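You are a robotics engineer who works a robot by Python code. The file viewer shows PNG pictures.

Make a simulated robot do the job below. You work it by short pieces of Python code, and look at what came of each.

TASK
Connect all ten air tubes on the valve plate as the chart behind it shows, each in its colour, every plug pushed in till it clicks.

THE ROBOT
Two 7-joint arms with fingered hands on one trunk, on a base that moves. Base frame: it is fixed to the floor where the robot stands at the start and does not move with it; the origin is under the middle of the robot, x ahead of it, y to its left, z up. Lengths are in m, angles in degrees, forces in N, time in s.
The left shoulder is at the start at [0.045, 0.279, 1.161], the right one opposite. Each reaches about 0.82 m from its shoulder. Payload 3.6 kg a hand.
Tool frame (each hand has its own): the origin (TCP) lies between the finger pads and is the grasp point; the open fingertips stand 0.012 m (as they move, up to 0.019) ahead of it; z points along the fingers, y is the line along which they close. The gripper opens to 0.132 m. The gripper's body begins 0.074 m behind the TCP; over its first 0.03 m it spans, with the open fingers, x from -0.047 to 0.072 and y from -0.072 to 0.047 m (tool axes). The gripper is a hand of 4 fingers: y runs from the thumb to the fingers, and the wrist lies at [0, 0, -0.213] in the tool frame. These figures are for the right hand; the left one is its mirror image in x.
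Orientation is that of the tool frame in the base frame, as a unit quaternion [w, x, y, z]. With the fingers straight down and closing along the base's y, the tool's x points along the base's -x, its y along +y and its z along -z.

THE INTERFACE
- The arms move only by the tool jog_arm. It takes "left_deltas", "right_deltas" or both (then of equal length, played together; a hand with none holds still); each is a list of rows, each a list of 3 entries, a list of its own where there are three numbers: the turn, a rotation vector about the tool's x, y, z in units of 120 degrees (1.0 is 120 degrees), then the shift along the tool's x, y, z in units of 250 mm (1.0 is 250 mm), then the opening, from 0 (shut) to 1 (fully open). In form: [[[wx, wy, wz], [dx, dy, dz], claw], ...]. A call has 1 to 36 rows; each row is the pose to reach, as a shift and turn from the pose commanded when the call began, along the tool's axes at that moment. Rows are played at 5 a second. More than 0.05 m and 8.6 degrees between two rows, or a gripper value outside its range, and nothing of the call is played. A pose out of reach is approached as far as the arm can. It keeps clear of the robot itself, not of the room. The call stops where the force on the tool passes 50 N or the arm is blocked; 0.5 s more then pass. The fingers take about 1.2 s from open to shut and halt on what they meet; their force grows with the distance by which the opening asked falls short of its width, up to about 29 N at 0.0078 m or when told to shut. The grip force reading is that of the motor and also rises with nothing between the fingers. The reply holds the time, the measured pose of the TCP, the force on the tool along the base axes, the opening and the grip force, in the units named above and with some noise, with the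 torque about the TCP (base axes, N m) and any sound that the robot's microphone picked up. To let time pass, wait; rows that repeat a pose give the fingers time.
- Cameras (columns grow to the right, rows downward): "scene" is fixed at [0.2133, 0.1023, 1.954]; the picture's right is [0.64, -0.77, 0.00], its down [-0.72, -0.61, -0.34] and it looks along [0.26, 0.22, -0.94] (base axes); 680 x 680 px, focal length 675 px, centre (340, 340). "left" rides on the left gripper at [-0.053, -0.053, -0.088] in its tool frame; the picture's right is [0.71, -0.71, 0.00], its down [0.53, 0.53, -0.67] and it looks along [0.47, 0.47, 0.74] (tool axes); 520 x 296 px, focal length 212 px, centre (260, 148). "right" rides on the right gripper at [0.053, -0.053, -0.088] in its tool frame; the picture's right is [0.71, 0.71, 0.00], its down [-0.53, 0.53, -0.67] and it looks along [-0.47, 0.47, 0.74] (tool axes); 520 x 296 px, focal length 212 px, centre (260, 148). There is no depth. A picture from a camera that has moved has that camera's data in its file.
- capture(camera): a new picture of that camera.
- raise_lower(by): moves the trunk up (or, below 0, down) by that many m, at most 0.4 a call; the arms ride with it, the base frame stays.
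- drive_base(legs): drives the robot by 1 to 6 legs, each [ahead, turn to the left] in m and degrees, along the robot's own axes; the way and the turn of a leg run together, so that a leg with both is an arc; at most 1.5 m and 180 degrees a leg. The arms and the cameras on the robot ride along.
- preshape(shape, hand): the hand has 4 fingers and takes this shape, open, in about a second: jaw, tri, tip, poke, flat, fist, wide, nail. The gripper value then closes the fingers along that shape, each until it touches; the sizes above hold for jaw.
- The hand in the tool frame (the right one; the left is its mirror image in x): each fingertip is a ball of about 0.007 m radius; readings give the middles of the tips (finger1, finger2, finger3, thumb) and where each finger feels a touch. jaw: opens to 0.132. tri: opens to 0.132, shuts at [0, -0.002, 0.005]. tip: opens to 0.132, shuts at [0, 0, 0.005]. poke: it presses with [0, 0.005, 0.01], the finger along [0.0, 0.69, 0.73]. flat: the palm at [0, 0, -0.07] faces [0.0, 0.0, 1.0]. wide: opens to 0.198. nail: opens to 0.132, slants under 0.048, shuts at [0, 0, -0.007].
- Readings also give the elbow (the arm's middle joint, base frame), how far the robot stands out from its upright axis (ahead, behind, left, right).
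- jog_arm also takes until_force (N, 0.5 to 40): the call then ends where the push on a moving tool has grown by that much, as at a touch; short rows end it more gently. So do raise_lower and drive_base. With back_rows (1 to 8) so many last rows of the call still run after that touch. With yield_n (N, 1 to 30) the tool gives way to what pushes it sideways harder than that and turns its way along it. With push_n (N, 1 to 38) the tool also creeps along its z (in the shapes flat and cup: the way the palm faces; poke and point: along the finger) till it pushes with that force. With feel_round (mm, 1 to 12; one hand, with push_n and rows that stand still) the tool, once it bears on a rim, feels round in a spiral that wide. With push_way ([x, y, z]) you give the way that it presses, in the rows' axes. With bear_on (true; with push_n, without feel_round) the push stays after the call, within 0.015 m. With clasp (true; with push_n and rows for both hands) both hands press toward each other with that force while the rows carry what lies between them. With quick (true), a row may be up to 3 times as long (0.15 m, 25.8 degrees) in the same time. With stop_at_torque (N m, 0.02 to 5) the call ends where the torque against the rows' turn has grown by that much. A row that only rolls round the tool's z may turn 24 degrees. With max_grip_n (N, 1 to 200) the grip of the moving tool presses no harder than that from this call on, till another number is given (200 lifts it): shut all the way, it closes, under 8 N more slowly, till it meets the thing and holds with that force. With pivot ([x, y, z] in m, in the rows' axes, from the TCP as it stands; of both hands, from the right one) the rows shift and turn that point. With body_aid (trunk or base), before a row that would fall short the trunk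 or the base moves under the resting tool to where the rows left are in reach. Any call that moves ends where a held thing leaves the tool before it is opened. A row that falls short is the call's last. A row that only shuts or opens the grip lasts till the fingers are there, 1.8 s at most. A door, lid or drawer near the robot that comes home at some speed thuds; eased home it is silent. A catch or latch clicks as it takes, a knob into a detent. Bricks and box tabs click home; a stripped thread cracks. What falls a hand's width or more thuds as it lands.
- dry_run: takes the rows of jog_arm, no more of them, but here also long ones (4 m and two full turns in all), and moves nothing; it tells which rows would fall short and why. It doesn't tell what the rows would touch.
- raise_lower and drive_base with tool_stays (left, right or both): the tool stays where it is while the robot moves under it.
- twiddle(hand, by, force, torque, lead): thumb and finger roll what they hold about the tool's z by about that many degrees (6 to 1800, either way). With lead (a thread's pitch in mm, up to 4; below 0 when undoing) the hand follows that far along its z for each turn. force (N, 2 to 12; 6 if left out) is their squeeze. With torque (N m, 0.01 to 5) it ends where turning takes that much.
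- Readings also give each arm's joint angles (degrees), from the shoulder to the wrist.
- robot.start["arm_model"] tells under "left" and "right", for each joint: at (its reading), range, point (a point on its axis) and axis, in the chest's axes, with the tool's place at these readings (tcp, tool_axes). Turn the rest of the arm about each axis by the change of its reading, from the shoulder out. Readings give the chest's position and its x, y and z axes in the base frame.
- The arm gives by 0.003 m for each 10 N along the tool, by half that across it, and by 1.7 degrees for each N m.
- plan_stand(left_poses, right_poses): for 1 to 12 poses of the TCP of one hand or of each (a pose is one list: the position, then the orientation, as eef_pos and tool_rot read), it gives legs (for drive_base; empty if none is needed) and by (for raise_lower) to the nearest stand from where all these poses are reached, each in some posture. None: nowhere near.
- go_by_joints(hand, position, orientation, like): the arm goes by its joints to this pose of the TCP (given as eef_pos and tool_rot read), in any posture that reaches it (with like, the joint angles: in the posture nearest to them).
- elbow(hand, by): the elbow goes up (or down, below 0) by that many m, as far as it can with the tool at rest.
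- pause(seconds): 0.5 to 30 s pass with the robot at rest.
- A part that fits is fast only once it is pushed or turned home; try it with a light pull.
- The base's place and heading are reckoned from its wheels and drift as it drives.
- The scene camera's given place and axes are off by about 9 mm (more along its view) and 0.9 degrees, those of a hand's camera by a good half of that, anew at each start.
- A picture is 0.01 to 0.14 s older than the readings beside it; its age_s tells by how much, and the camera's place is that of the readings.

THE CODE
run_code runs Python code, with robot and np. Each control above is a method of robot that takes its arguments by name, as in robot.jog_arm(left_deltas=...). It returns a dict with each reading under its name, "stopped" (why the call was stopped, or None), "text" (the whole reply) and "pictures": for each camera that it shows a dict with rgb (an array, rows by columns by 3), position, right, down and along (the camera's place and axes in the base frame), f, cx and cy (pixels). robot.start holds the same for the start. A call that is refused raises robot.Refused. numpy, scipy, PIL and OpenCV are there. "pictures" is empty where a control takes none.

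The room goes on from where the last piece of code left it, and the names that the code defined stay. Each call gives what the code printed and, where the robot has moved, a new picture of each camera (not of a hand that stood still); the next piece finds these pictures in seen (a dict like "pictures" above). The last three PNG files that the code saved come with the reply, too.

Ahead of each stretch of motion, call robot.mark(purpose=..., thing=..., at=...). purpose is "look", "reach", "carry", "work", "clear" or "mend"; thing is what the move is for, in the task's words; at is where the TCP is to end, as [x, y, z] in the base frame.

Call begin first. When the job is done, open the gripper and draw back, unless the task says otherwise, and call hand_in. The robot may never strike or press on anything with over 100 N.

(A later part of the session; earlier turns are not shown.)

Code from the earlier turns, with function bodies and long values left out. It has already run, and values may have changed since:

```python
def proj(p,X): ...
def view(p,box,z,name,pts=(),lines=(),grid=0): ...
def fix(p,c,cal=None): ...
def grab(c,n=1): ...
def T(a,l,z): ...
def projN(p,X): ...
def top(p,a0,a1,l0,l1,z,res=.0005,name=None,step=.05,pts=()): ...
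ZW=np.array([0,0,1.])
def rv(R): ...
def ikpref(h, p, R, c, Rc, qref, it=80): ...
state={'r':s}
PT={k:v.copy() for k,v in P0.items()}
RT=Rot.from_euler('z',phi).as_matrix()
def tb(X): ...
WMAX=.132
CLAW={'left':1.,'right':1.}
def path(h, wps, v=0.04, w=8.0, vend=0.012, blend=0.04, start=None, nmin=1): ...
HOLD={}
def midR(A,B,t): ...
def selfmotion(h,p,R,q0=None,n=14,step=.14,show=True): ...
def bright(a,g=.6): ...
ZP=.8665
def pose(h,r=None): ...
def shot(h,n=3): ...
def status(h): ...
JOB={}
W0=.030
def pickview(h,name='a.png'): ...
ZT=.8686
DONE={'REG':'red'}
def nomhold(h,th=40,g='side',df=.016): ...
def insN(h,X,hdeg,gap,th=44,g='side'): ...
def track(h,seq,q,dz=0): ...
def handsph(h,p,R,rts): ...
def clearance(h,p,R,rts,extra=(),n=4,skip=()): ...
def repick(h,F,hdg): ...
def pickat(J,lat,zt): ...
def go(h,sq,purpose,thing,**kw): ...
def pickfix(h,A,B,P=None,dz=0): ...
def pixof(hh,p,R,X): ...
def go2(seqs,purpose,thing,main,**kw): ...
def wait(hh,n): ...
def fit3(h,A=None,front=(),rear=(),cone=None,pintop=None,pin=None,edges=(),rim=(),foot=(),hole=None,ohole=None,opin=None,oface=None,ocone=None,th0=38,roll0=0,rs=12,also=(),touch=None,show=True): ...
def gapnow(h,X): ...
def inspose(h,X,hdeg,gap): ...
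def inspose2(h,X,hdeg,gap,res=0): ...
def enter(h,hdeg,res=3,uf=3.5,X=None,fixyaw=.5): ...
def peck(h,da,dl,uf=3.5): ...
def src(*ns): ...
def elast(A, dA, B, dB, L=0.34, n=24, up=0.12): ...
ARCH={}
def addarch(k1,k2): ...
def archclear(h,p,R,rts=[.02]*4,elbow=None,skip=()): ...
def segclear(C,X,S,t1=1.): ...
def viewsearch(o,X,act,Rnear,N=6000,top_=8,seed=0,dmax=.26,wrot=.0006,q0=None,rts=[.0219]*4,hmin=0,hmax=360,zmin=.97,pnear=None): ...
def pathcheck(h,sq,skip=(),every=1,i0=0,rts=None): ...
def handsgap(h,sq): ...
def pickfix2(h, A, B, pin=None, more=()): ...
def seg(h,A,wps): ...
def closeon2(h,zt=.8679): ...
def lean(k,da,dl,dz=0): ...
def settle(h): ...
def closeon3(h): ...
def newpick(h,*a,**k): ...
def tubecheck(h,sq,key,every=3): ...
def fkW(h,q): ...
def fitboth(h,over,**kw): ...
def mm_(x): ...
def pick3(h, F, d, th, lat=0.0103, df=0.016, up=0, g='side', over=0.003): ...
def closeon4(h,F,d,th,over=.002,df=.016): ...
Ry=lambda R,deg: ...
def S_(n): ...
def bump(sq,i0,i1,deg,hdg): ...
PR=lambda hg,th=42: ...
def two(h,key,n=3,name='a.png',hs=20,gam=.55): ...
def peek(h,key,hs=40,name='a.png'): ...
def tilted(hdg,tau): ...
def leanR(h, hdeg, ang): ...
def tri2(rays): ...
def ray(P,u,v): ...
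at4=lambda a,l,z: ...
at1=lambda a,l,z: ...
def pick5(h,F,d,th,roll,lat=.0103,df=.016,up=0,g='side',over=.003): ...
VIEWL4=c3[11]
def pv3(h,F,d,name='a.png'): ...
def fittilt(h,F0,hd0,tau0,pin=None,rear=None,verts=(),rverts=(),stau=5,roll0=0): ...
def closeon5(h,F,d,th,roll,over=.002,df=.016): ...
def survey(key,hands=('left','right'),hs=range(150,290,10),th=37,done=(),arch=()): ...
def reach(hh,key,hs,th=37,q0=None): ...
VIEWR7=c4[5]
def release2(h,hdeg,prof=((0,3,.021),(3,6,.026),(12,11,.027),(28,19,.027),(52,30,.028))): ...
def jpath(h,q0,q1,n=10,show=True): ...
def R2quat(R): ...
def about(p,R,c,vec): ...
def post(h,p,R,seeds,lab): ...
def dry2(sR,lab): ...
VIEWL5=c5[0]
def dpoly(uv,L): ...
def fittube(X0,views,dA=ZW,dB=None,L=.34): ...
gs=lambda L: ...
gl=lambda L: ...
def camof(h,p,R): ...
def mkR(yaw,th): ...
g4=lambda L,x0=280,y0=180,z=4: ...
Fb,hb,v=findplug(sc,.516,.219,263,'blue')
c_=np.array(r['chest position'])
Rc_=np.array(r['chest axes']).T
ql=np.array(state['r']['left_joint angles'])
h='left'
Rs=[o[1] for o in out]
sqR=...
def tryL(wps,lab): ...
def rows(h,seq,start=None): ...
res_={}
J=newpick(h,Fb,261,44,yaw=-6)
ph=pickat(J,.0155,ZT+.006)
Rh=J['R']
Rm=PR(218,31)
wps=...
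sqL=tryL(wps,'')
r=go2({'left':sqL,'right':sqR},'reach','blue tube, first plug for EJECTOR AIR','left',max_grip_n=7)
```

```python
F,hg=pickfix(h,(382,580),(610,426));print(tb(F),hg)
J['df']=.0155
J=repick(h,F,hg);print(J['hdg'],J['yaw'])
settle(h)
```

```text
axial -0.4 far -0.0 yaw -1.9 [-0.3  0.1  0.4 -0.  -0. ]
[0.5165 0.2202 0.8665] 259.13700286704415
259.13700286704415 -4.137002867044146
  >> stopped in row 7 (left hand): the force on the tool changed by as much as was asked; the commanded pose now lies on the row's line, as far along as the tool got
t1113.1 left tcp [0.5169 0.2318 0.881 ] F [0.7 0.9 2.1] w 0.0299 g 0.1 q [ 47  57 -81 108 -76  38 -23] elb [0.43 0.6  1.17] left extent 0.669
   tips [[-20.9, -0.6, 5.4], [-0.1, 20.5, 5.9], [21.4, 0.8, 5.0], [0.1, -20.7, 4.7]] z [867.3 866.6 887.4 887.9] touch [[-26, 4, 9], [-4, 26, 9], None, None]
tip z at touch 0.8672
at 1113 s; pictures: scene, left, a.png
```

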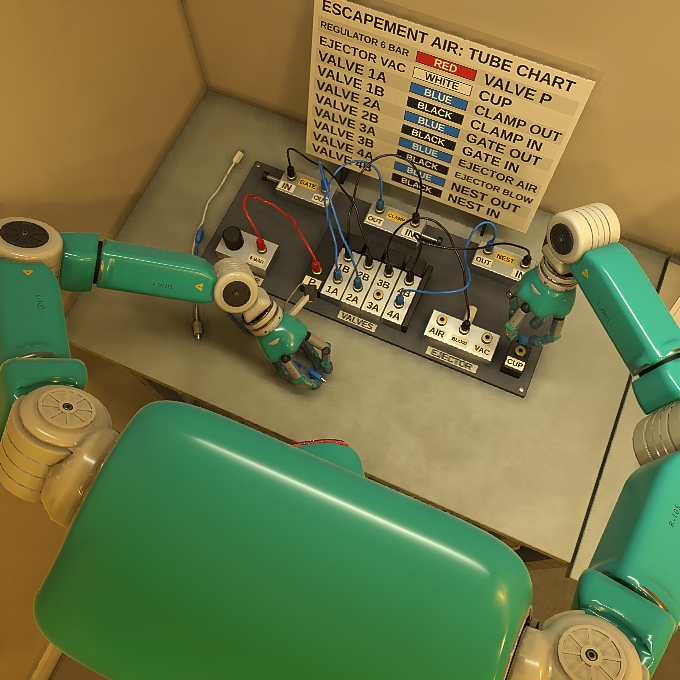

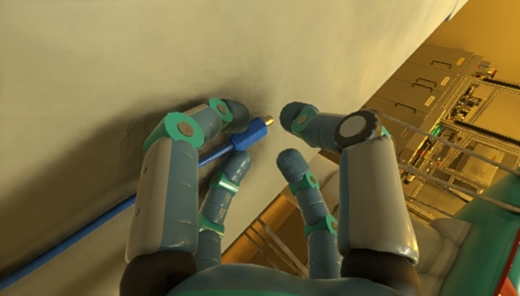

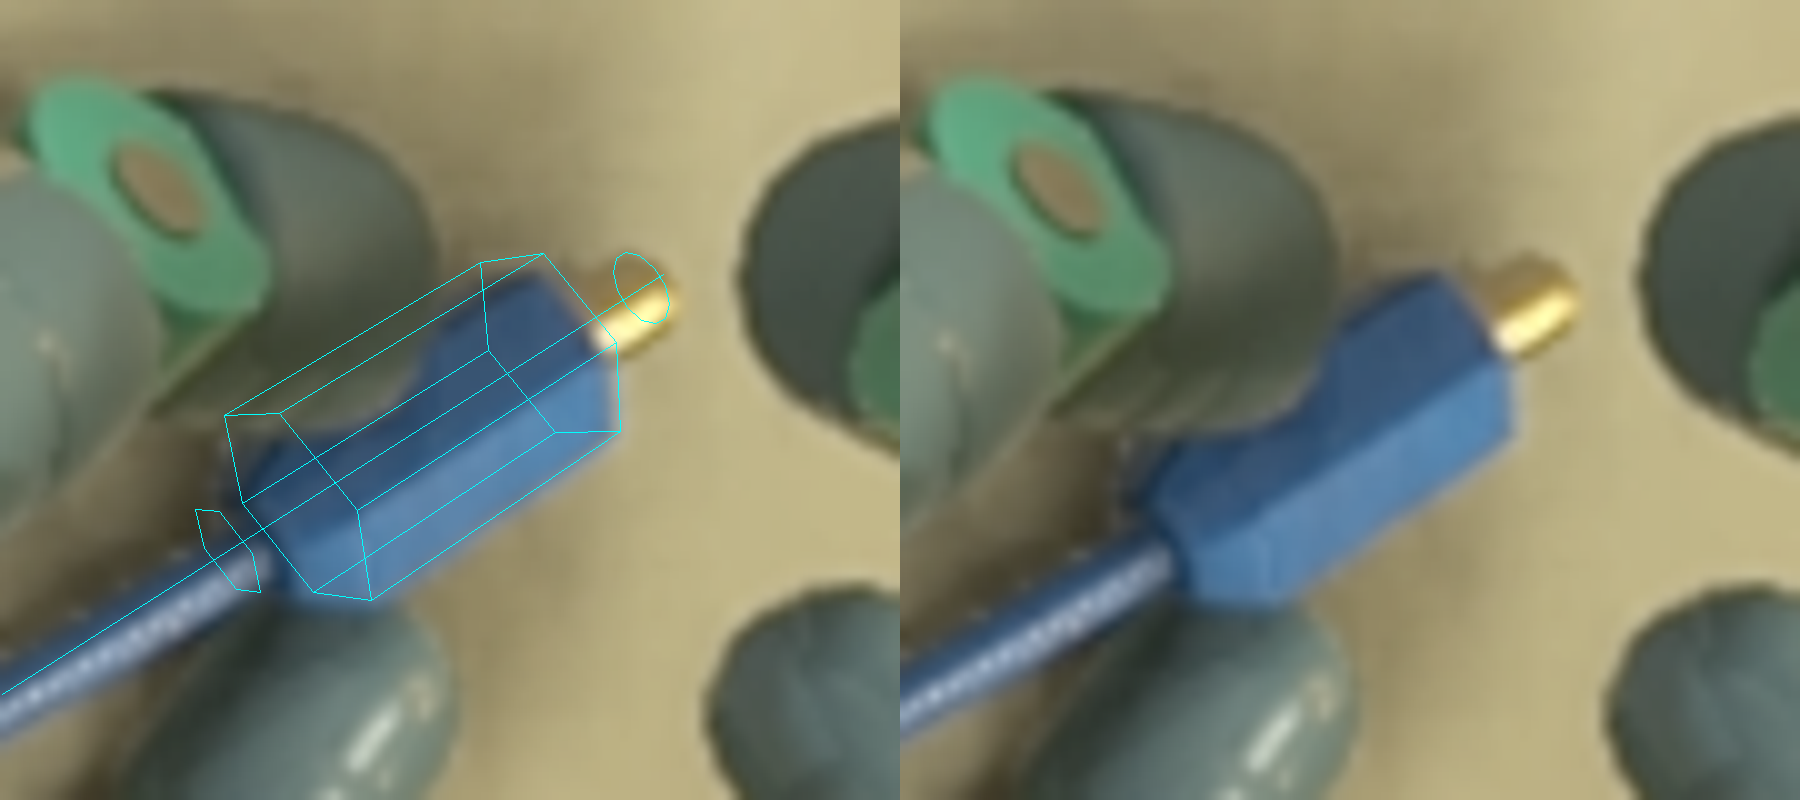

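```python
F,hg=pickfix(h,(378,608),(614,438));print(tb(F),hg)
J=repick(h,F,hg);print(J['hdg'],J['yaw'])
r=closeon3(h)
```

```text
axial -0.4 far 0.4 yaw 1.5 [-0.2  0.   0.3 -0.   0. ]
[0.5163 0.2207 0.8665] 260.6641617649317
260.6641617649317 -5.664161764931691
t1121.6 left tcp [0.5184 0.2319 0.8802] F [-0.2  1.8  3.2] w 0.015 g 6.7 q [ 47  57 -81 108 -75  38 -24] elb [0.43 0.6  1.16] left extent 0.668
   tips [[-14.6, 0.1, 5.0], [0.1, 12.7, 4.8], [5.4, 0.6, 1.3], [0.5, -9.2, 2.3]] z [869.3 870.6 881.6 883.3] touch [[-13, 4, 6], [-3, 12, 6], None, None]
at 1123 s; pictures: scene, left, a.png
```

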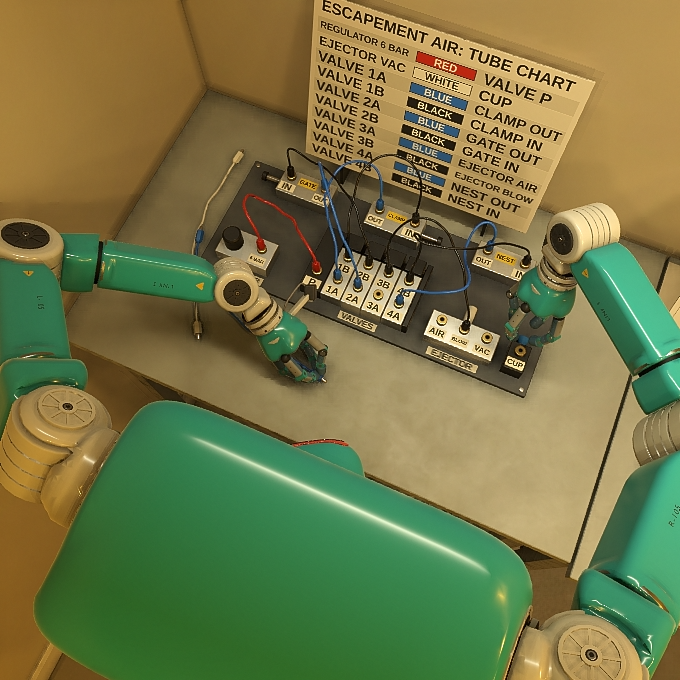

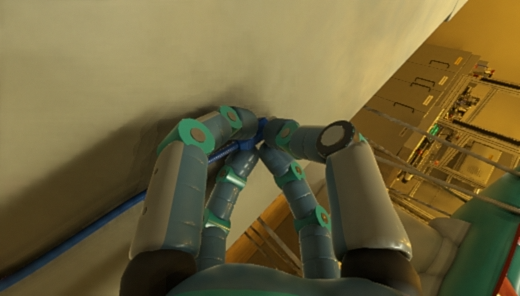

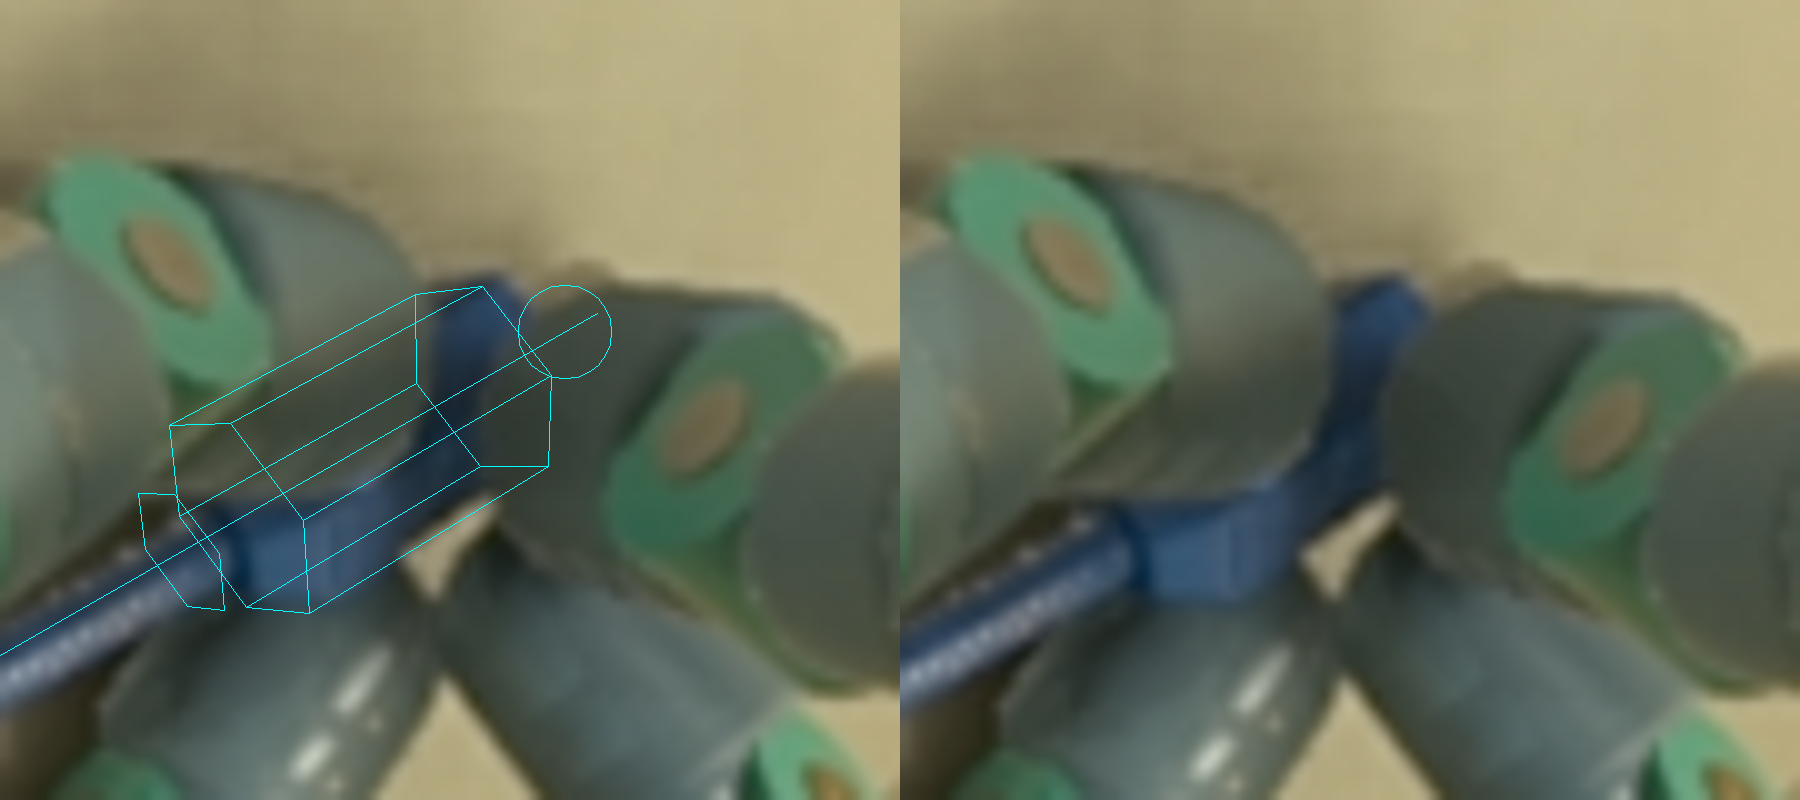

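```python
h='left';HOLD[h]=nomhold(h,38);HOLD[h]['x'][4]=0
def follow(X0,lead,corner=None):
    X=X0.copy();ds=np.linalg.norm(np.diff(X,axis=0),axis=1)
    for p in lead:
        X[0]=p
        for i in range(1,len(X)):
            v=X[i]-X[i-1];n_=np.linalg.norm(v)
            if n_>ds[i-1]:X[i]=X[i-1]+v/n_*ds[i-1]
    return X
def resamp(P,n):
    P=np.array(P,float);s_=np.r_[0,np.cumsum(np.linalg.norm(np.diff(P,axis=0),axis=1))];return np.stack([np.interp(np.linspace(0,s_[-1],n),s_,P[:,k]) for k in range(P.shape[1])],1)
X0=resamp([(.519,.232),(.53,.30),(.545,.37),(.572,.445),(.60,.50),(.64,.525),(.688,.54)],8)
for L in ([(.519,.232),(.50,.12),(.49,-.03)],[(.519,.232),(.455,.14),(.44,.03),(.45,-.05)],[(.519,.232),(.45,.16),(.435,.06),(.45,-.02)]):
    X=follow(X0,resamp(L,200));print(X.round(3).tolist())
pH,RH=inspose2(h,PT['AIR'],182,.008,4)
wps=[(T(.512,.222,.892),PR(253,42),0),(T(.455,.15,.90),PR(245,38),0),(T(.44,.04,.903),PR(245,36),0),(T(.45,-.045,.908),PR(243,32),0),(T(.53,-.01,.955),PR(218,0),0),(T(.62,.05,.975),PR(192,-36),0),(pH+T(-.008,0,.012),RH,0),(pH,RH,0)]
sq=path(h,wps,v=.035,w=7,blend=.05)
Q,E,EL,M=track(h,sq,np.array(state['r'][h+'_joint angles']))
for i in range(0,len(sq),3):print(i,tb(sq[i][0]).round(3),Q[i].round(),E[i].round(4),EL[i].round(2),archclear(h,*sq[i][:2],[.013,.013,.004,.006],T(*EL[i]))[:1])
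pathcheck(h,sq,skip=('AIR',),i0=2);handsgap(h,sq)
k=sq if len(sq)<=36 else [sq[int(round(i))] for i in np.linspace(0,len(sq)-1,36)]
print(robot.dry_run(left_deltas=rows(h,k))['text'][:300])
for a,l,hg in ((.53,.32,95),(.53,.32,110),(.55,.33,100),(.51,.30,120)):
    p,R=pick5('right',T(a,l,ZP),tilted(hg,0),44,0,.0125);post('right',p,R,[[80,10,-100,60,-90,85,10]],'trail %.2f %.2f %d'%(a,l,hg));print(clearance('right',p,R,[.021]*4,n=3)[1:],archclear('right',p,R)[:1])
```

```text
[[0.49, -0.03], [0.494, 0.024], [0.499, 0.078], [0.505, 0.132], [0.513, 0.185], [0.522, 0.239], [0.533, 0.29], [0.548, 0.342]]
[[0.45, -0.05], [0.447, 0.004], [0.451, 0.058], [0.462, 0.111], [0.478, 0.163], [0.495, 0.214], [0.513, 0.264], [0.532, 0.315]]
[[0.45, -0.02], [0.445, 0.034], [0.45, 0.088], [0.462, 0.14], [0.481, 0.192], [0.5, 0.242], [0.52, 0.291], [0.54, 0.341]]
0 [0.507 0.215 0.891] [ 49.  56. -82. 111. -81.  40. -16.] 0.0 [0.44 0.59 1.17] [('A1-CO', 65, 'cam')]
3 [0.452 0.13  0.901] [  53.   42.  -84.  117. -102.   46.    8.] 0.0 [0.48 0.53 1.14] [('A4-NO', 119, 'cam')]
6 [0.442 0.028 0.904] [  59.   23.  -85.  107. -109.   50.   22.] 0.0 [0.51 0.42 1.13] [('B3-BLOW', 133, 'cam')]
9 [ 0.466 -0.038  0.918] [  71.    7.  -85.   91. -101.   57.   17.] 0.0 [0.53 0.33 1.17] [('B3-BLOW', 141, 'cam')]
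12 [ 0.507 -0.02   0.942] [ 81.   4. -86.  84. -97.  70.   6.] 0.0 [0.54 0.29 1.22] [('B3-BLOW', 130, 'f1.2.0')]
15 [0.549 0.003 0.959] [  88.    2.  -88.   83. -102.   80.   -2.] 0.0 [0.54 0.27 1.25] [('B3-BLOW', 105, 'f1.1.5')]
18 [0.591 0.031 0.969] [  89.    4.  -92.   89. -116.   85.   -7.] 0.0 [0.54 0.28 1.26] [('B3-BLOW', 72, 'f1.1.0')]
21 [0.636 0.058 0.965] [  87.    7.  -98.   94. -136.   87.  -12.] 0.0 [0.54 0.3  1.24] [('B3-BLOW', 35, 'f1.0.2')]
24 [0.669 0.069 0.937] [  82.    8. -102.   92. -149.   82.  -15.] 0.0 [0.54 0.32 1.22] [('B3-BLOW', 8, 'f1.1.0')]
left 25 rows; err 0.0000 margin 15 elbow l 0.27..0.59 [(8, 'B3-BLOW', 'f1.1.0', 24), (9, 'A4-NO', 'f2.1.5', 24), (18.0, 'BLOW', 'f1.0.2', 24), (21.8, 'table', 'f2.0.0', 2), (25.2, 'ejector', 'f4.1.0', 24), (40.2, 'valve', 'f3.1.5', 24)]
other hand 0.036
every row is in reach
left fingertips at the last pose, as now bent (base frame): [[0.632, 0.255, 0.94], [0.624, 0.274, 0.939], [0.615, 0.265, 0.932], [0.618, 0.255, 0.93]]
trail 0.53 0.32 95 [65, 1, -89, 71, -104, 29, 30] z1.13 m23 | [79, -1, -106, 71, -88, 14, 34] z1.19 m21 | [89, -5, -118, 71, -34, 3, -5] z1.23 m17
[('valve', 40.1, 'cam'), ('A1', 45.0, 'cam')] [('A1-CO', 49, 'cam')]
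trail 0.53 0.32 110 [64, -3, -82, 58, -80, 41, -9] z1.13 m19 | [80, -4, -107, 58, -38, 26, -25] z1.19 m18 | [90, -9, -123, 58, 7, 23, -52] z1.23 m13
[('A1', 32.3, 'cam'), ('valve', 33.1, 'cam')] [('A1-CO', 35, 'cam')]
trail 0.55 0.33 100 [64, -3, -84, 60, -89, 35, 6] z1.13 m19 | [80, -5, -107, 59, -47, 19, -8] z1.19 m18 | [89, -8, -120, 59, -3, 15, -38] z1.22 m14
[('A1', 21.3, 'cam'), ('plate', 23.5, 'f1.2.0')] [('A1-CO', 23, 'cam')]
trail 0.51 0.30 120 [64, -2, -82, 60, -75, 47, -20] z1.13 m21 | [80, -3, -107, 59, -33, 33, -36] z1.19 m19 | [92, -9, -126, 59, 11, 30, -62] z1.23 m14
[('valve', 39.7, 'cam'), ('A1', 44.7, 'cam')] [('A1-CO', 48, 'cam')]
at 1125 s; pictures: scene
```

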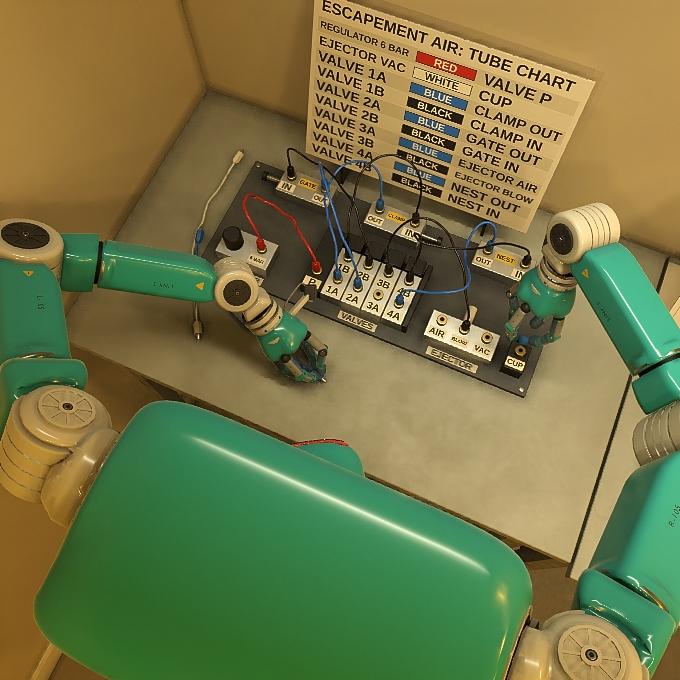

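```python
survey('A3',hs=range(160,215,10),th=40,done=('AIR',))
DONE['AIR']='x'
for hh,oo,hmin,hmax,Rn,q0_ in (('right','left',60,170,[VIEWL5[1],VIEWL4[1]],[107,63,-122,132,-140,58,-148]),('left','right',190,340,[pose('right')[1],VIEWR7[1]],state['r']['right_joint angles'])):
    pA3,RA3=insN(hh,PT['A3'],183,.008,40);print(hh)
    post(hh,pA3,RA3,[[84,12,-110,95,-158,65,-21]],'A3')
    cv=viewsearch(oo,PT['A3'],(pA3,RA3),Rn,N=20000,hmin=hmin,hmax=hmax,q0=np.array(q0_,float),dmax=.27,zmin=.93,top_=4)
    if hh=='right':cv3L=cv
    else:cv3R=cv
DONE.pop('AIR')
for a,l,hg in ((.53,.32,100),(.53,.32,120)):
    p,R=pick5('left',T(a,l,ZP),tilted(hg,0),44,0,.0125);post('left',p,R,[[80,20,-100,90,-60,100,-150],[80,20,-100,90,60,-100,30]],'left trail %d'%hg)
for a,l,hg in ((.52,.27,85),(.52,.27,100),(.52,.27,120)):
    p,R=pick5('right',T(a,l,ZP),tilted(hg,0),44,0,.0125);post('right',p,R,[[80,10,-100,60,-90,85,10]],'right trail %d'%hg)
```

```text
A3 left 160:A2 5|A2-GO 3  170:A2 6|A2-GO 7  180:A4 8|A2-GO 10  190:A4 6|A4-NO 9  200:A4 6|A4-NO 6  210:A4 4|A4-NO 5
A3 right 160:A2 5|A2-GO 3  170:A2 6|A2-GO 7  180:A4 8|A2-GO 10  190:A4 6|A4-NO 9  200:A4 6|A4-NO 6  210:A4 5|A4-NO 5
right
A3 [66, 1, -86, 82, -166, 86, -35] z1.14 m-2 | [78, 1, -97, 82, -154, 81, -23] z1.19 m9 | [94, -4, -113, 81, -140, 72, -8] z1.26 m19
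85 candidates {'B2': 4, 'A1-CO': 25, 'A2-GO': 8, 'B1': 2, 'B1-CI': 9, 'B2-GI': 3, 'chart': 12, 'REG-P': 18, 'ik': 3, 'P': 1}
left
A3 [58, 29, -85, 110, -172, 90, -33] z1.13 m-7 | [70, 29, -98, 110, -164, 87, -20] z1.19 m0 | [83, 25, -111, 110, -157, 82, -6] z1.24 m7
0 cost 0.211 az 299 el 43 d 0.258 rot 10 [49. 42.] tcp [0.732 0.011 0.976] z [ 0.24  0.3  -0.92] ('BLOW', 38.5, 'f3.0.2') ('B3-BLOW', 13, 'f3.1.0') [  60   34  -58   88 -116   72  -17] [ 0.51 -0.29  1.16]
1 cost 0.215 az 303 el 38 d 0.269 rot 17 [63. 28.] tcp [0.74  0.003 0.972] z [ 0.09  0.36 -0.93] ('BLOW', 44.6, 'f3.0.2') ('A4-NO', 22, 'f4.0.5') [  61   33  -57   77 -103   72  -28] [ 0.52 -0.28  1.17]
2 cost 0.238 az 291 el 33 d 0.270 rot 29 [ 44. 131.] tcp [ 0.681 -0.004  0.976] z [-0.11  0.01 -0.99] ('BLOW', 36.4, 'f3.0.0') ('B3-BLOW', 21, 'f3.0.0') [  68   27  -63   77 -103   94   30] [ 0.54 -0.24  1.19]
3 cost 0.255 az 282 el 42 d 0.265 rot 14 [46. 85.] tcp [ 0.696 -0.001  0.971] z [ 0.43  0.21 -0.88] ('BLOW', 26.0, 'f3.0.0') ('B3-BLOW', 14, 'f3.0.0') [  53   36  -59  106 -137   77   16] [ 0.49 -0.31  1.14]
109 candidates {'B3-BLOW': 15, 'AIR': 2, 'B4-NI': 10, 'chart': 19, 'A4-NO': 1, 'BLOW': 4, 'ik': 2}
left trail 100 [60, 24, -88, 93, -114, 116, -129] z1.14 m-1 | [71, 23, -102, 93, -103, 104, -125] z1.18 m10 | [88, 16, -123, 93, -84, 83, -124] z1.26 m24
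left trail 100 [59, 24, -87, 93, 65, -117, 50] z1.13 m-2 | [74, 23, -105, 93, 80, -101, 56] z1.19 m13 | [87, 16, -122, 93, 94, -84, 56] z1.25 m25
left trail 120 [58, 25, -81, 84, -107, 117, -121] z1.13 m-1 | [71, 25, -100, 84, -91, 102, -118] z1.19 m13 | [87, 18, -123, 84, -72, 82, -121] z1.25 m24
left trail 120 [57, 25, -80, 84, 72, -118, 59] z1.12 m-2 | [74, 24, -103, 84, 92, -99, 62] z1.20 m16 | [87, 19, -121, 84, 107, -83, 59] z1.25 m25
right trail 85 [65, 10, -94, 89, -136, 30, 71] z1.14 m28 | [77, 8, -106, 89, -145, 21, 95] z1.19 m18 | [89, 3, -119, 89, -174, 16, 139] z1.24 m-10
right trail 100 [64, 10, -89, 81, -100, 30, 23] z1.13 m32 | [78, 8, -106, 81, -85, 14, 25] z1.19 m30 | [88, 4, -118, 81, -32, 3, -16] z1.24 m26
right trail 120 [63, 4, -82, 65, -75, 48, -21] z1.13 m26 | [78, 3, -104, 65, -40, 34, -34] z1.19 m25 | [91, -3, -125, 64, 10, 29, -64] z1.24 m19
at 1125 s; pictures: none, as the robot has not moved
```

```python
sc=fix(grab('scene',4),'scene');PoNI=JOB['right']['Po'];Pr=fix(shot('right',3),'right')
ks=(('A4','NO'),('B3','BLOW'),('B4','NI'))
view(dict(rgb=bright(np.asarray(sc['rgb']),.7)),(370,200,550,340),7,'a.png',lines=[projN(sc,ARCH[k])[0] for k in ks])
view(dict(rgb=bright(np.asarray(PoNI['rgb']),.7)),(0,0,260,140),5,'b.png',lines=[projN(PoNI,ARCH[k])[0] for k in ks])
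view(dict(rgb=bright(np.asarray(Pr['rgb']),.7)),(0,0,260,140),5,'c.png',lines=[projN(Pr,ARCH[k][-9:])[0] for k in ks[1:2]])
```

```text
at 1129 s; pictures: a.png, b.png, c.png
```

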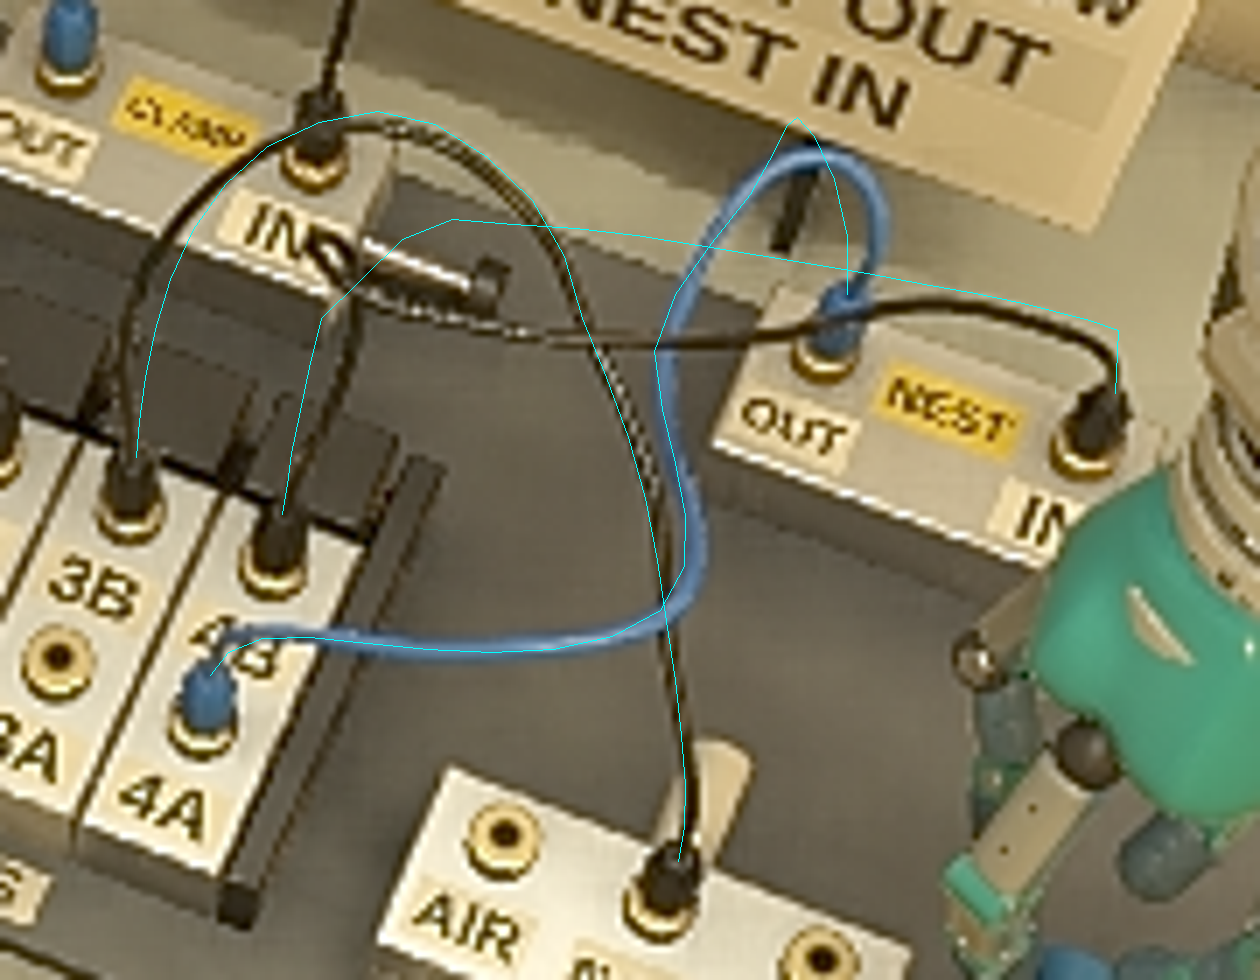

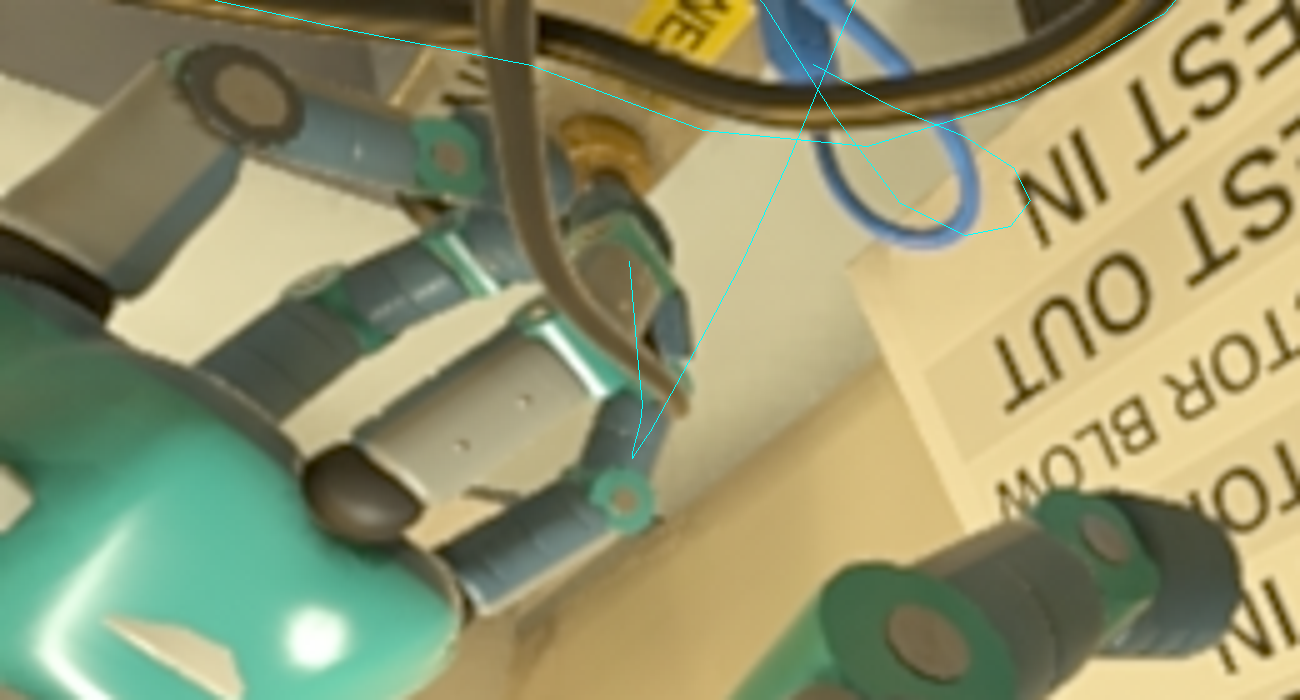

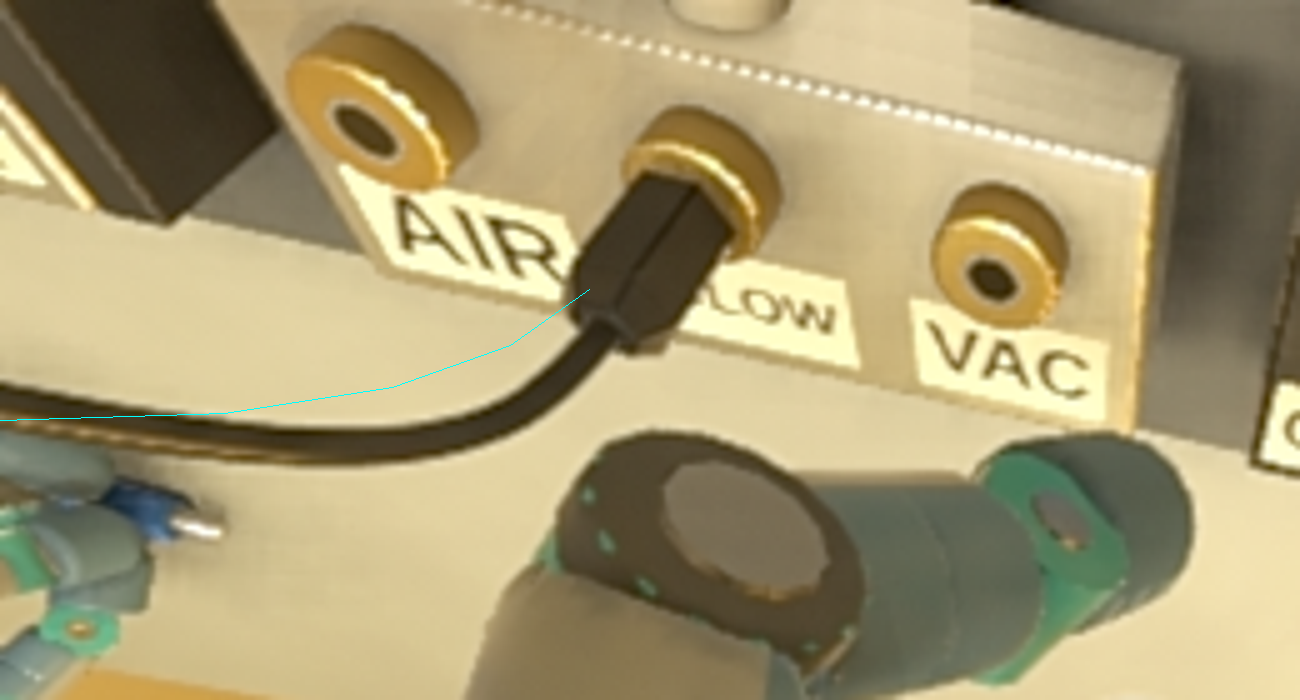

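```python
g7=lambda L:[(370+u/7,200+v/7) for u,v in L];g5=lambda L:[(u/5,v/5) for u,v in L]
X4=fittube(ARCH['B4','NI'],[(sc,g7([(300,470),(340,370),(355,300),(345,250),(315,238),(325,275),(400,308),(500,330),(620,345),(750,335),(860,312),(960,302),(1050,320),(1105,355)])),(PoNI,g5([(505,5),(515,120),(530,230),(590,320),(675,400)]))],dA=ZW,dB=ZW)
print((X4@RT).round(3)[::2]);ARCH['B4','NI']=X4
Xb=fittube(ARCH['A4','NO'],[(sc,g7([(230,638),(300,635),(400,648),(520,648),(620,635),(685,600),(697,540),(678,460),(665,380),(690,280),(745,190),(815,157),(865,185),(878,240)])),(PoNI,g5([(820,10),(890,65),(960,150),(965,215),(920,240),(850,200),(820,140)]))],dA=ZW,dB=ZW,L=.33)
print((Xb@RT).round(3)[::2]);ARCH['A4','NO']=Xb
pA3,RA3=insN('left',PT['A3'],183,.008,40);pA,RA=insN('left',PT['AIR'],182,.008,40)
pr,Rr_=pose('right');qr=np.array(state['r']['right_joint angles'])
cv3R=viewsearch('right',PT['A3'],(pA3,RA3),[Rr_],N=40000,hmin=240,hmax=340,q0=qr,dmax=.29,zmin=.93,top_=14)
def camat(h,p,R,ref):
    p0,R0=pose(h);Q=R@R0.T;c=dict(ref);c['position']=p+Q@(ref['position']-p0)
    for k in('right','down','along'):c[k]=Q@ref[k]
    return c
def sight(C,X,skip=()):
    o={}
    for k,Y in list(ARCH.items())+[((k,),np.array([PT[k]+[0,0,z] for z in(.005,.012,.019)])) for k in DONE]:
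        YY=resamp(Y,80);v=X-C;t=np.clip((YY-C)@v/(v@v),0,1);o['-'.join(k)]=np.linalg.norm(YY-C-t[:,None]*v,axis=1).min()-(.002 if len(k)==2 else .007)
    return [(k,int(v*1000)) for k,v in sorted(o.items(),key=lambda z:z[1])[:2]]
for i,(p,R) in enumerate(cv3R):
    c=camat('right',p,R,Pr);So=handsph('right',p,R,[.022]*4);S=handsph('left',pA,RA,[.013]*4)
    print(i,tb(p).round(3),'A3',proj(c,PT['A3']).round(),sight(c['position'],PT['A3']+[0,0,.006]),'AIR',proj(c,PT['AIR']).round(),sight(c['position'],PT['AIR']+[0,0,.006]),'gap %.3f'%min(np.linalg.norm(a[1]-b[1])-a[2]-b[2] for a in S for b in So))
```

```text
[np.float64(2.3), np.float64(0.8)]
[[ 0.727  0.147  0.93 ]
 [ 0.741  0.145  0.954]
 [ 0.757  0.151  0.977]
 [ 0.758  0.156  1.004]
 [ 0.743  0.139  1.018]
 [ 0.746  0.111  1.018]
 [ 0.757  0.086  1.013]
 [ 0.77   0.061  1.009]
 [ 0.788  0.039  1.005]
 [ 0.806  0.019  0.996]
 [ 0.82   0.001  0.981]
 [ 0.829 -0.015  0.959]
 [ 0.834 -0.025  0.933]]
[np.float64(5.2), np.float64(5.3)]
[[0.681 0.147 0.93 ]
 [0.688 0.132 0.95 ]
 [0.695 0.106 0.956]
 [0.705 0.08  0.955]
 [0.721 0.058 0.952]
 [0.747 0.053 0.95 ]
 [0.771 0.067 0.953]
 [0.79  0.08  0.965]
 [0.802 0.074 0.987]
 [0.826 0.066 0.989]
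 [0.845 0.06  0.971]
 [0.854 0.053 0.947]
 [0.834 0.043 0.933]]
0 cost 0.193 az 303 el 25 d 0.273 rot 16 [28. 34.] tcp [ 0.723 -0.019  0.952] z [-0.22  0.29 -0.93] ('BLOW', 36.7, 'f3.0.0') ('B4-NI', 29, 'cam') [ 66  26 -59  57 -90  86 -22] [ 0.53 -0.24  1.18]
1 cost 0.211 az 301 el 26 d 0.273 rot 18 [74. 28.] tcp [ 0.707 -0.007  0.974] z [-0.35  0.31 -0.88] ('BLOW', 46.1, 'f3.0.0') ('B3-BLOW', 25, 'f3.0.0') [ 68  25 -59  52 -83  92 -13] [ 0.54 -0.23  1.19]
2 cost 0.216 az 303 el 36 d 0.272 rot 15 [52. 65.] tcp [0.703 0.006 1.005] z [-0.3   0.03 -0.95] ('chart', 62.9, 'cam') ('B3-BLOW', 22, 'f4.1.0') [ 76  20 -64  55 -91  99   6] [ 0.55 -0.19  1.22]
3 cost 0.221 az 298 el 31 d 0.271 rot 16 [61. 70.] tcp [ 0.698 -0.002  0.98 ] z [-0.21  0.18 -0.96] ('BLOW', 44.5, 'f3.0.0') ('B3-BLOW', 21, 'f3.0.0') [ 68  27 -60  68 -94  90   7] [ 0.54 -0.24  1.19]
4 cost 0.228 az 296 el 29 d 0.275 rot 22 [56. 96.] tcp [ 0.711 -0.011  0.955] z [-0.01  0.25 -0.97] ('BLOW', 24.6, 'f3.0.0') ('B3-BLOW', 16, 'f3.1.0') [  61   32  -58   78 -104   80    6] [ 0.52 -0.28  1.17]
5 cost 0.230 az 295 el 33 d 0.274 rot 25 [ 41. 105.] tcp [ 0.685 -0.005  0.989] z [-0.25  0.02 -0.97] ('BLOW', 48.7, 'f4.0.0') ('B3-BLOW', 26, 'f4.0.8') [ 72  25 -63  67 -94  98  22] [ 0.54 -0.22  1.21]
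6 cost 0.231 az 291 el 41 d 0.266 rot 17 [60. 31.] tcp [0.667 0.011 1.005] z [-0.14  0.13 -0.98] ('BLOW', 63.2, 'f4.0.0') ('B3-BLOW', 22, 'f4.1.0') [ 68  30 -60  83 -97  92  19] [ 0.53 -0.26  1.2 ]
7 cost 0.232 az 300 el 28 d 0.270 rot 28 [82. 75.] tcp [0.696 0.01  0.992] z [-0.43  0.17 -0.89] ('BLOW', 49.8, 'f4.0.0') ('B3-BLOW', 17, 'f4.0.0') [ 74  18 -63  44 -83 100   9] [ 0.55 -0.18  1.21]
8 cost 0.234 az 292 el 41 d 0.279 rot 17 [41. 40.] tcp [ 0.685 -0.008  1.002] z [-0.01  0.11 -0.99] ('BLOW', 64.8, 'f3.0.0') ('B3-BLOW', 31, 'f4.1.0') [  66   33  -60   87 -104   90   11] [ 0.53 -0.27  1.2 ]
9 cost 0.251 az 294 el 43 d 0.268 rot 19 [91. 50.] tcp [0.681 0.018 1.005] z [-0.04  0.16 -0.99] ('BLOW', 63.4, 'f1.0.0') ('B3-BLOW', 15, 'f4.0.2') [  67   30  -59   85 -101   88   17] [ 0.53 -0.26  1.2 ]
10 cost 0.252 az 298 el 53 d 0.266 rot 23 [56. 58.] tcp [0.689 0.026 1.026] z [ 0.08 -0.08 -0.99] ('BLOW', 82.0, 'f3.0.0') ('B3-BLOW', 23, 'f4.0.2') [  75   25  -65   83 -108   97   17] [ 0.55 -0.22  1.22]
11 cost 0.258 az 304 el 51 d 0.267 rot 15 [109.  39.] tcp [0.698 0.04  1.029] z [-0.03  0.08 -1.  ] ('BLOW', 86.4, 'f2.0.0') ('B3-BLOW', 18, 'f4.0.0') [  75   25  -62   76 -100   92    7] [ 0.55 -0.22  1.22]
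12 cost 0.262 az 309 el 37 d 0.270 rot 74 [415.  38.] tcp [0.742 0.105 1.077] z [-0.08  0.95 -0.29] ('chart', 48.0, 'cam') ('B3-BLOW', 13, 'f1.1.0') [ 59  27 -50  62 -50  59  -7] [ 0.52 -0.25  1.15]
13 cost 0.264 az 293 el 44 d 0.263 rot 21 [131.  34.] tcp [0.674 0.036 1.011] z [-0.08  0.27 -0.96] ('BLOW', 64.7, 'f1.0.0') ('B3-BLOW', 19, 'f4.0.0') [ 66  31 -58  85 -97  85  18] [ 0.53 -0.26  1.19]
450 candidates {'B4-NI': 42, 'B3-BLOW': 63, 'A4-NO': 7, 'chart': 98, 'BLOW': 16, 'ik': 8, 'CI': 1, 'B4': 2}
0 [ 0.723 -0.019  0.952] A3 [36. 31.] [('A4', 12), ('B4', 15)] AIR [164.  86.] [('A4-NO', 16), ('BLOW', 25)] gap 0.037
1 [ 0.707 -0.007  0.974] A3 [79. 24.] [('A4', 11), ('A4-NO', 16)] AIR [197.  58.] [('A4-NO', 16), ('BLOW', 24)] gap 0.023
2 [0.703 0.006 1.005] A3 [55. 61.] [('B3-BLOW', 11), ('B4-NI', 11)] AIR [186.  56.] [('A4-NO', 11), ('B3-BLOW', 22)] gap 0.023
3 [ 0.698 -0.002  0.98 ] A3 [66. 66.] [('A4', 10), ('A4-NO', 14)] AIR [187.  74.] [('A4-NO', 17), ('B3-BLOW', 22)] gap 0.010
4 [ 0.711 -0.011  0.955] A3 [62. 93.] [('A4', 9), ('A4-NO', 13)] AIR [177. 113.] [('A4-NO', 20), ('B3-BLOW', 22)] gap 0.015
5 [ 0.685 -0.005  0.989] A3 [ 45. 100.] [('A4', 9), ('B3-BLOW', 10)] AIR [163.  73.] [('B3-BLOW', 17), ('A4-NO', 20)] gap 0.009
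6 [0.667 0.011 1.005] A3 [66. 28.] [('B3-BLOW', 8), ('A4-NO', 8)] AIR [198.  29.] [('B3-BLOW', 5), ('A4-NO', 20)] gap 0.005
7 [0.696 0.01  0.992] A3 [85. 70.] [('A4', 11), ('A4-NO', 15)] AIR [195.  50.] [('A4-NO', 16), ('BLOW', 24)] gap 0.013
8 [ 0.685 -0.008  1.002] A3 [47. 38.] [('B3-BLOW', 6), ('A4-NO', 9)] AIR [180.  59.] [('B3-BLOW', 7), ('A4-NO', 20)] gap 0.020
9 [0.681 0.018 1.005] A3 [96. 48.] [('B3-BLOW', 9), ('A4-NO', 11)] AIR [217.  57.] [('B3-BLOW', 5), ('A4-NO', 18)] gap 0.006
10 [0.689 0.026 1.026] A3 [60. 56.] [('A4-NO', 17), ('A4', 17)] AIR [200.  70.] [('B3-BLOW', 2), ('A4-NO', 14)] gap 0.022
11 [0.698 0.04  1.029] A3 [113.  37.] [('B4-NI', 15), ('A4', 18)] AIR [236.  65.] [('B3-BLOW', -1), ('A4-NO', 10)] gap 0.033
12 [0.742 0.105 1.077] A3 [421.  34.] [('B4-NI', 0), ('B3-BLOW', 12)] AIR [620.  80.] [('A4-NO', 4), ('B4-NI', 17)] gap 0.078
13 [0.674 0.036 1.011] A3 [135.  32.] [('A4-NO', 11), ('A4', 13)] AIR [252.  42.] [('B3-BLOW', 2), ('A4-NO', 17)] gap 0.010
at 1129 s; pictures: none, as the robot has not moved
```

```python
h='left';JOB[h]['thing']='blue tube, plug to 3A'
pH,RH=inspose2(h,PT['A3'],183,.008,4)
wps=[(T(.512,.222,.892),PR(253,42),0),(T(.468,.145,.90),PR(246,38),0),(T(.455,.045,.905),PR(242,34),0),(T(.53,.10,.96),PR(216,2),0),(T(.62,.17,.975),PR(190,-36),0),(pH+T(-.008,0,.012),RH,0),(pH,RH,0)]
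sqL=path(h,wps,v=.033,w=7,blend=.045)
print('rightmost',min(tb(s[0])[1] for s in sqL))
print(follow(X0,resamp([tb(s[0])[:2] for s in sqL[:10]],200)).round(3)[-2:])
Q,E,EL,M=track(h,sqL,np.array(state['r'][h+'_joint angles']))
for i in range(0,len(sqL),3):print(i,tb(sqL[i][0]).round(3),Q[i].round(),E[i].round(4),EL[i].round(2))
pathcheck(h,sqL,skip=('A3',),i0=2)
VIEWAIR=(pr,Rr_)
pv_,Rv_=cv3R[3];pv_=pv_+T(0,-.004,.002)
sqR=path('right',[(pv_,Rv_,None)],v=.02,w=4,nmin=5);pathcheck('right',sqR)
sqR=[(pr,Rr_,CLAW['right']*WMAX)]*(len(sqL)-len(sqR)-1)+sqR
n=max(len(sqL),len(sqR));sR=sqR+[sqR[-1]]*(n-len(sqR))
print(robot.dry_run(right_deltas=rows('right',sR),left_deltas=rows('left',sqL))['text'][:200])
```

```text
rightmost 0.05044838938164667
[[0.549 0.361]
 [0.571 0.411]]
0 [0.508 0.215 0.891] [ 49.  56. -82. 111. -81.  40. -16.] 0.0 [0.44 0.59 1.17]
3 [0.467 0.131 0.901] [ 55.  42. -84. 115. -99.  46.   6.] 0.0 [0.48 0.53 1.15]
6 [0.462 0.05  0.91 ] [  63.   25.  -85.  107. -103.   53.   14.] 0.0 [0.52 0.43 1.15]
9 [0.499 0.077 0.937] [ 74.  23. -86. 105. -99.  66.   7.] 0.0 [0.54 0.4  1.21]
12 [0.537 0.105 0.961] [  82.   22.  -87.  105. -102.   77.   -1.] 0.0 [0.55 0.39 1.24]
15 [0.577 0.136 0.968] [  83.   24.  -90.  110. -117.   84.   -5.] 0.0 [0.55 0.39 1.25]
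18 [0.617 0.167 0.973] [  81.   27.  -95.  115. -136.   89.  -12.] 0.0 [0.55 0.41 1.25]
21 [0.663 0.184 0.946] [  75.   29. -100.  112. -158.   86.  -17.] 0.0 [0.54 0.44 1.21]
left 23 rows; err 0.0000 margin 4 elbow l 0.39..0.59 [(13, 'A2-GO', 'f2.1.0', 22), (16.3, 'A4', 'f1.0.2', 22), (16.6, 'A2', 'f2.0.2', 22), (18, 'A4-NO', 'f1.1.0', 22), (21.5, 'table', 'f2.0.0', 2), (25.2, 'valve', 'f4.1.0', 22)]
right 5 rows; err 0.0000 margin 16 elbow l -0.25..-0.25 [(25, 'B3-BLOW', 'f3.0.0', 4), (39, 'B4-NI', 'f4.2.0', 4), (42, 'A4-NO', 'f4.1.0', 4), (47.2, 'BLOW', 'f3.0.0', 4), (56.3, 'CUP', 'f1.0.0', 0), (59.4, 'VAC', 'f4.0.0', 0)]
every row is in reach
left fingertips at the last pose, as now bent (base frame): [[0.598, 0.366, 0.94], [0.591, 0.384, 0.939], [0.582, 0.375, 0.933], [0.584, 0.365, 0.93]]
right fingertips at the las
at 1131 s; pictures: scene
```

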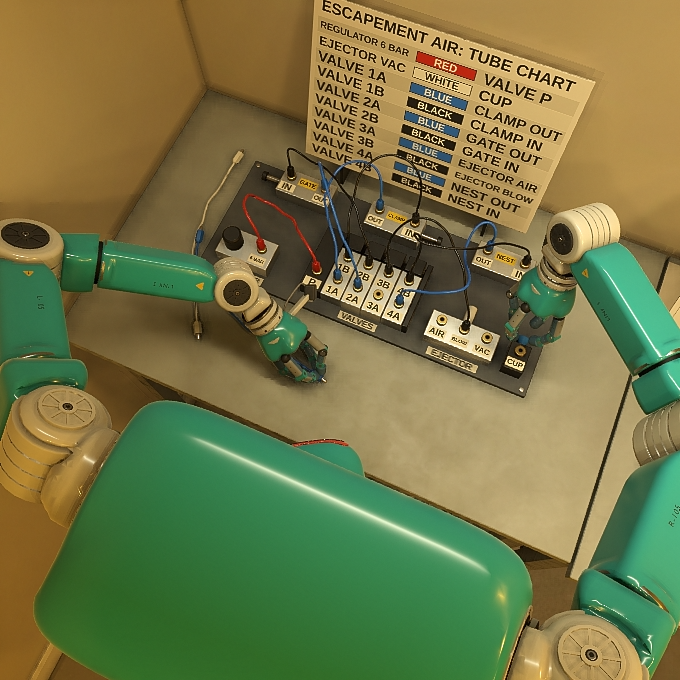

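```python
sq1=path(h,[(T(.512,.222,.892),PR(253,42),0),(T(.468,.145,.90),PR(246,38),0),(T(.458,.035,.908),PR(240,32),0)],v=.033,w=7,blend=.045,vend=.02)
r=go(h,sq1,'carry','blue tube, plug to 3A',max_grip_n=9)
sc=fix(grab('scene',2),'scene')
im=top(dict(sc,rgb=bright(np.asarray(sc['rgb']),.8)),.40,.95,-.15,.69,ZP,res=.0007,name='a.png')
```

```text
rows 8 err 0.0 margins [107.  45.  62.  29.  62.  63. 156.] elbow l 0.416 0.59
t1135.5 left tcp [0.4593 0.0362 0.9075] F [-0.2  0.5 -1.3] w 0.0143 g 9.3 q [  66   22  -88  104 -101   50   16] elb [0.53 0.41 1.16] left extent 0.47
   tips [[-14.6, -0.2, 5.0], [0.1, 12.7, 4.8], [3.7, -0.4, 1.5], [0.7, -7.6, 1.9]] z [897.9 898.8 907.8 909. ] touch [[-11, 4, 8], [-4, 12, 9], None, None]
at 1136 s; pictures: scene, left, a.png
```

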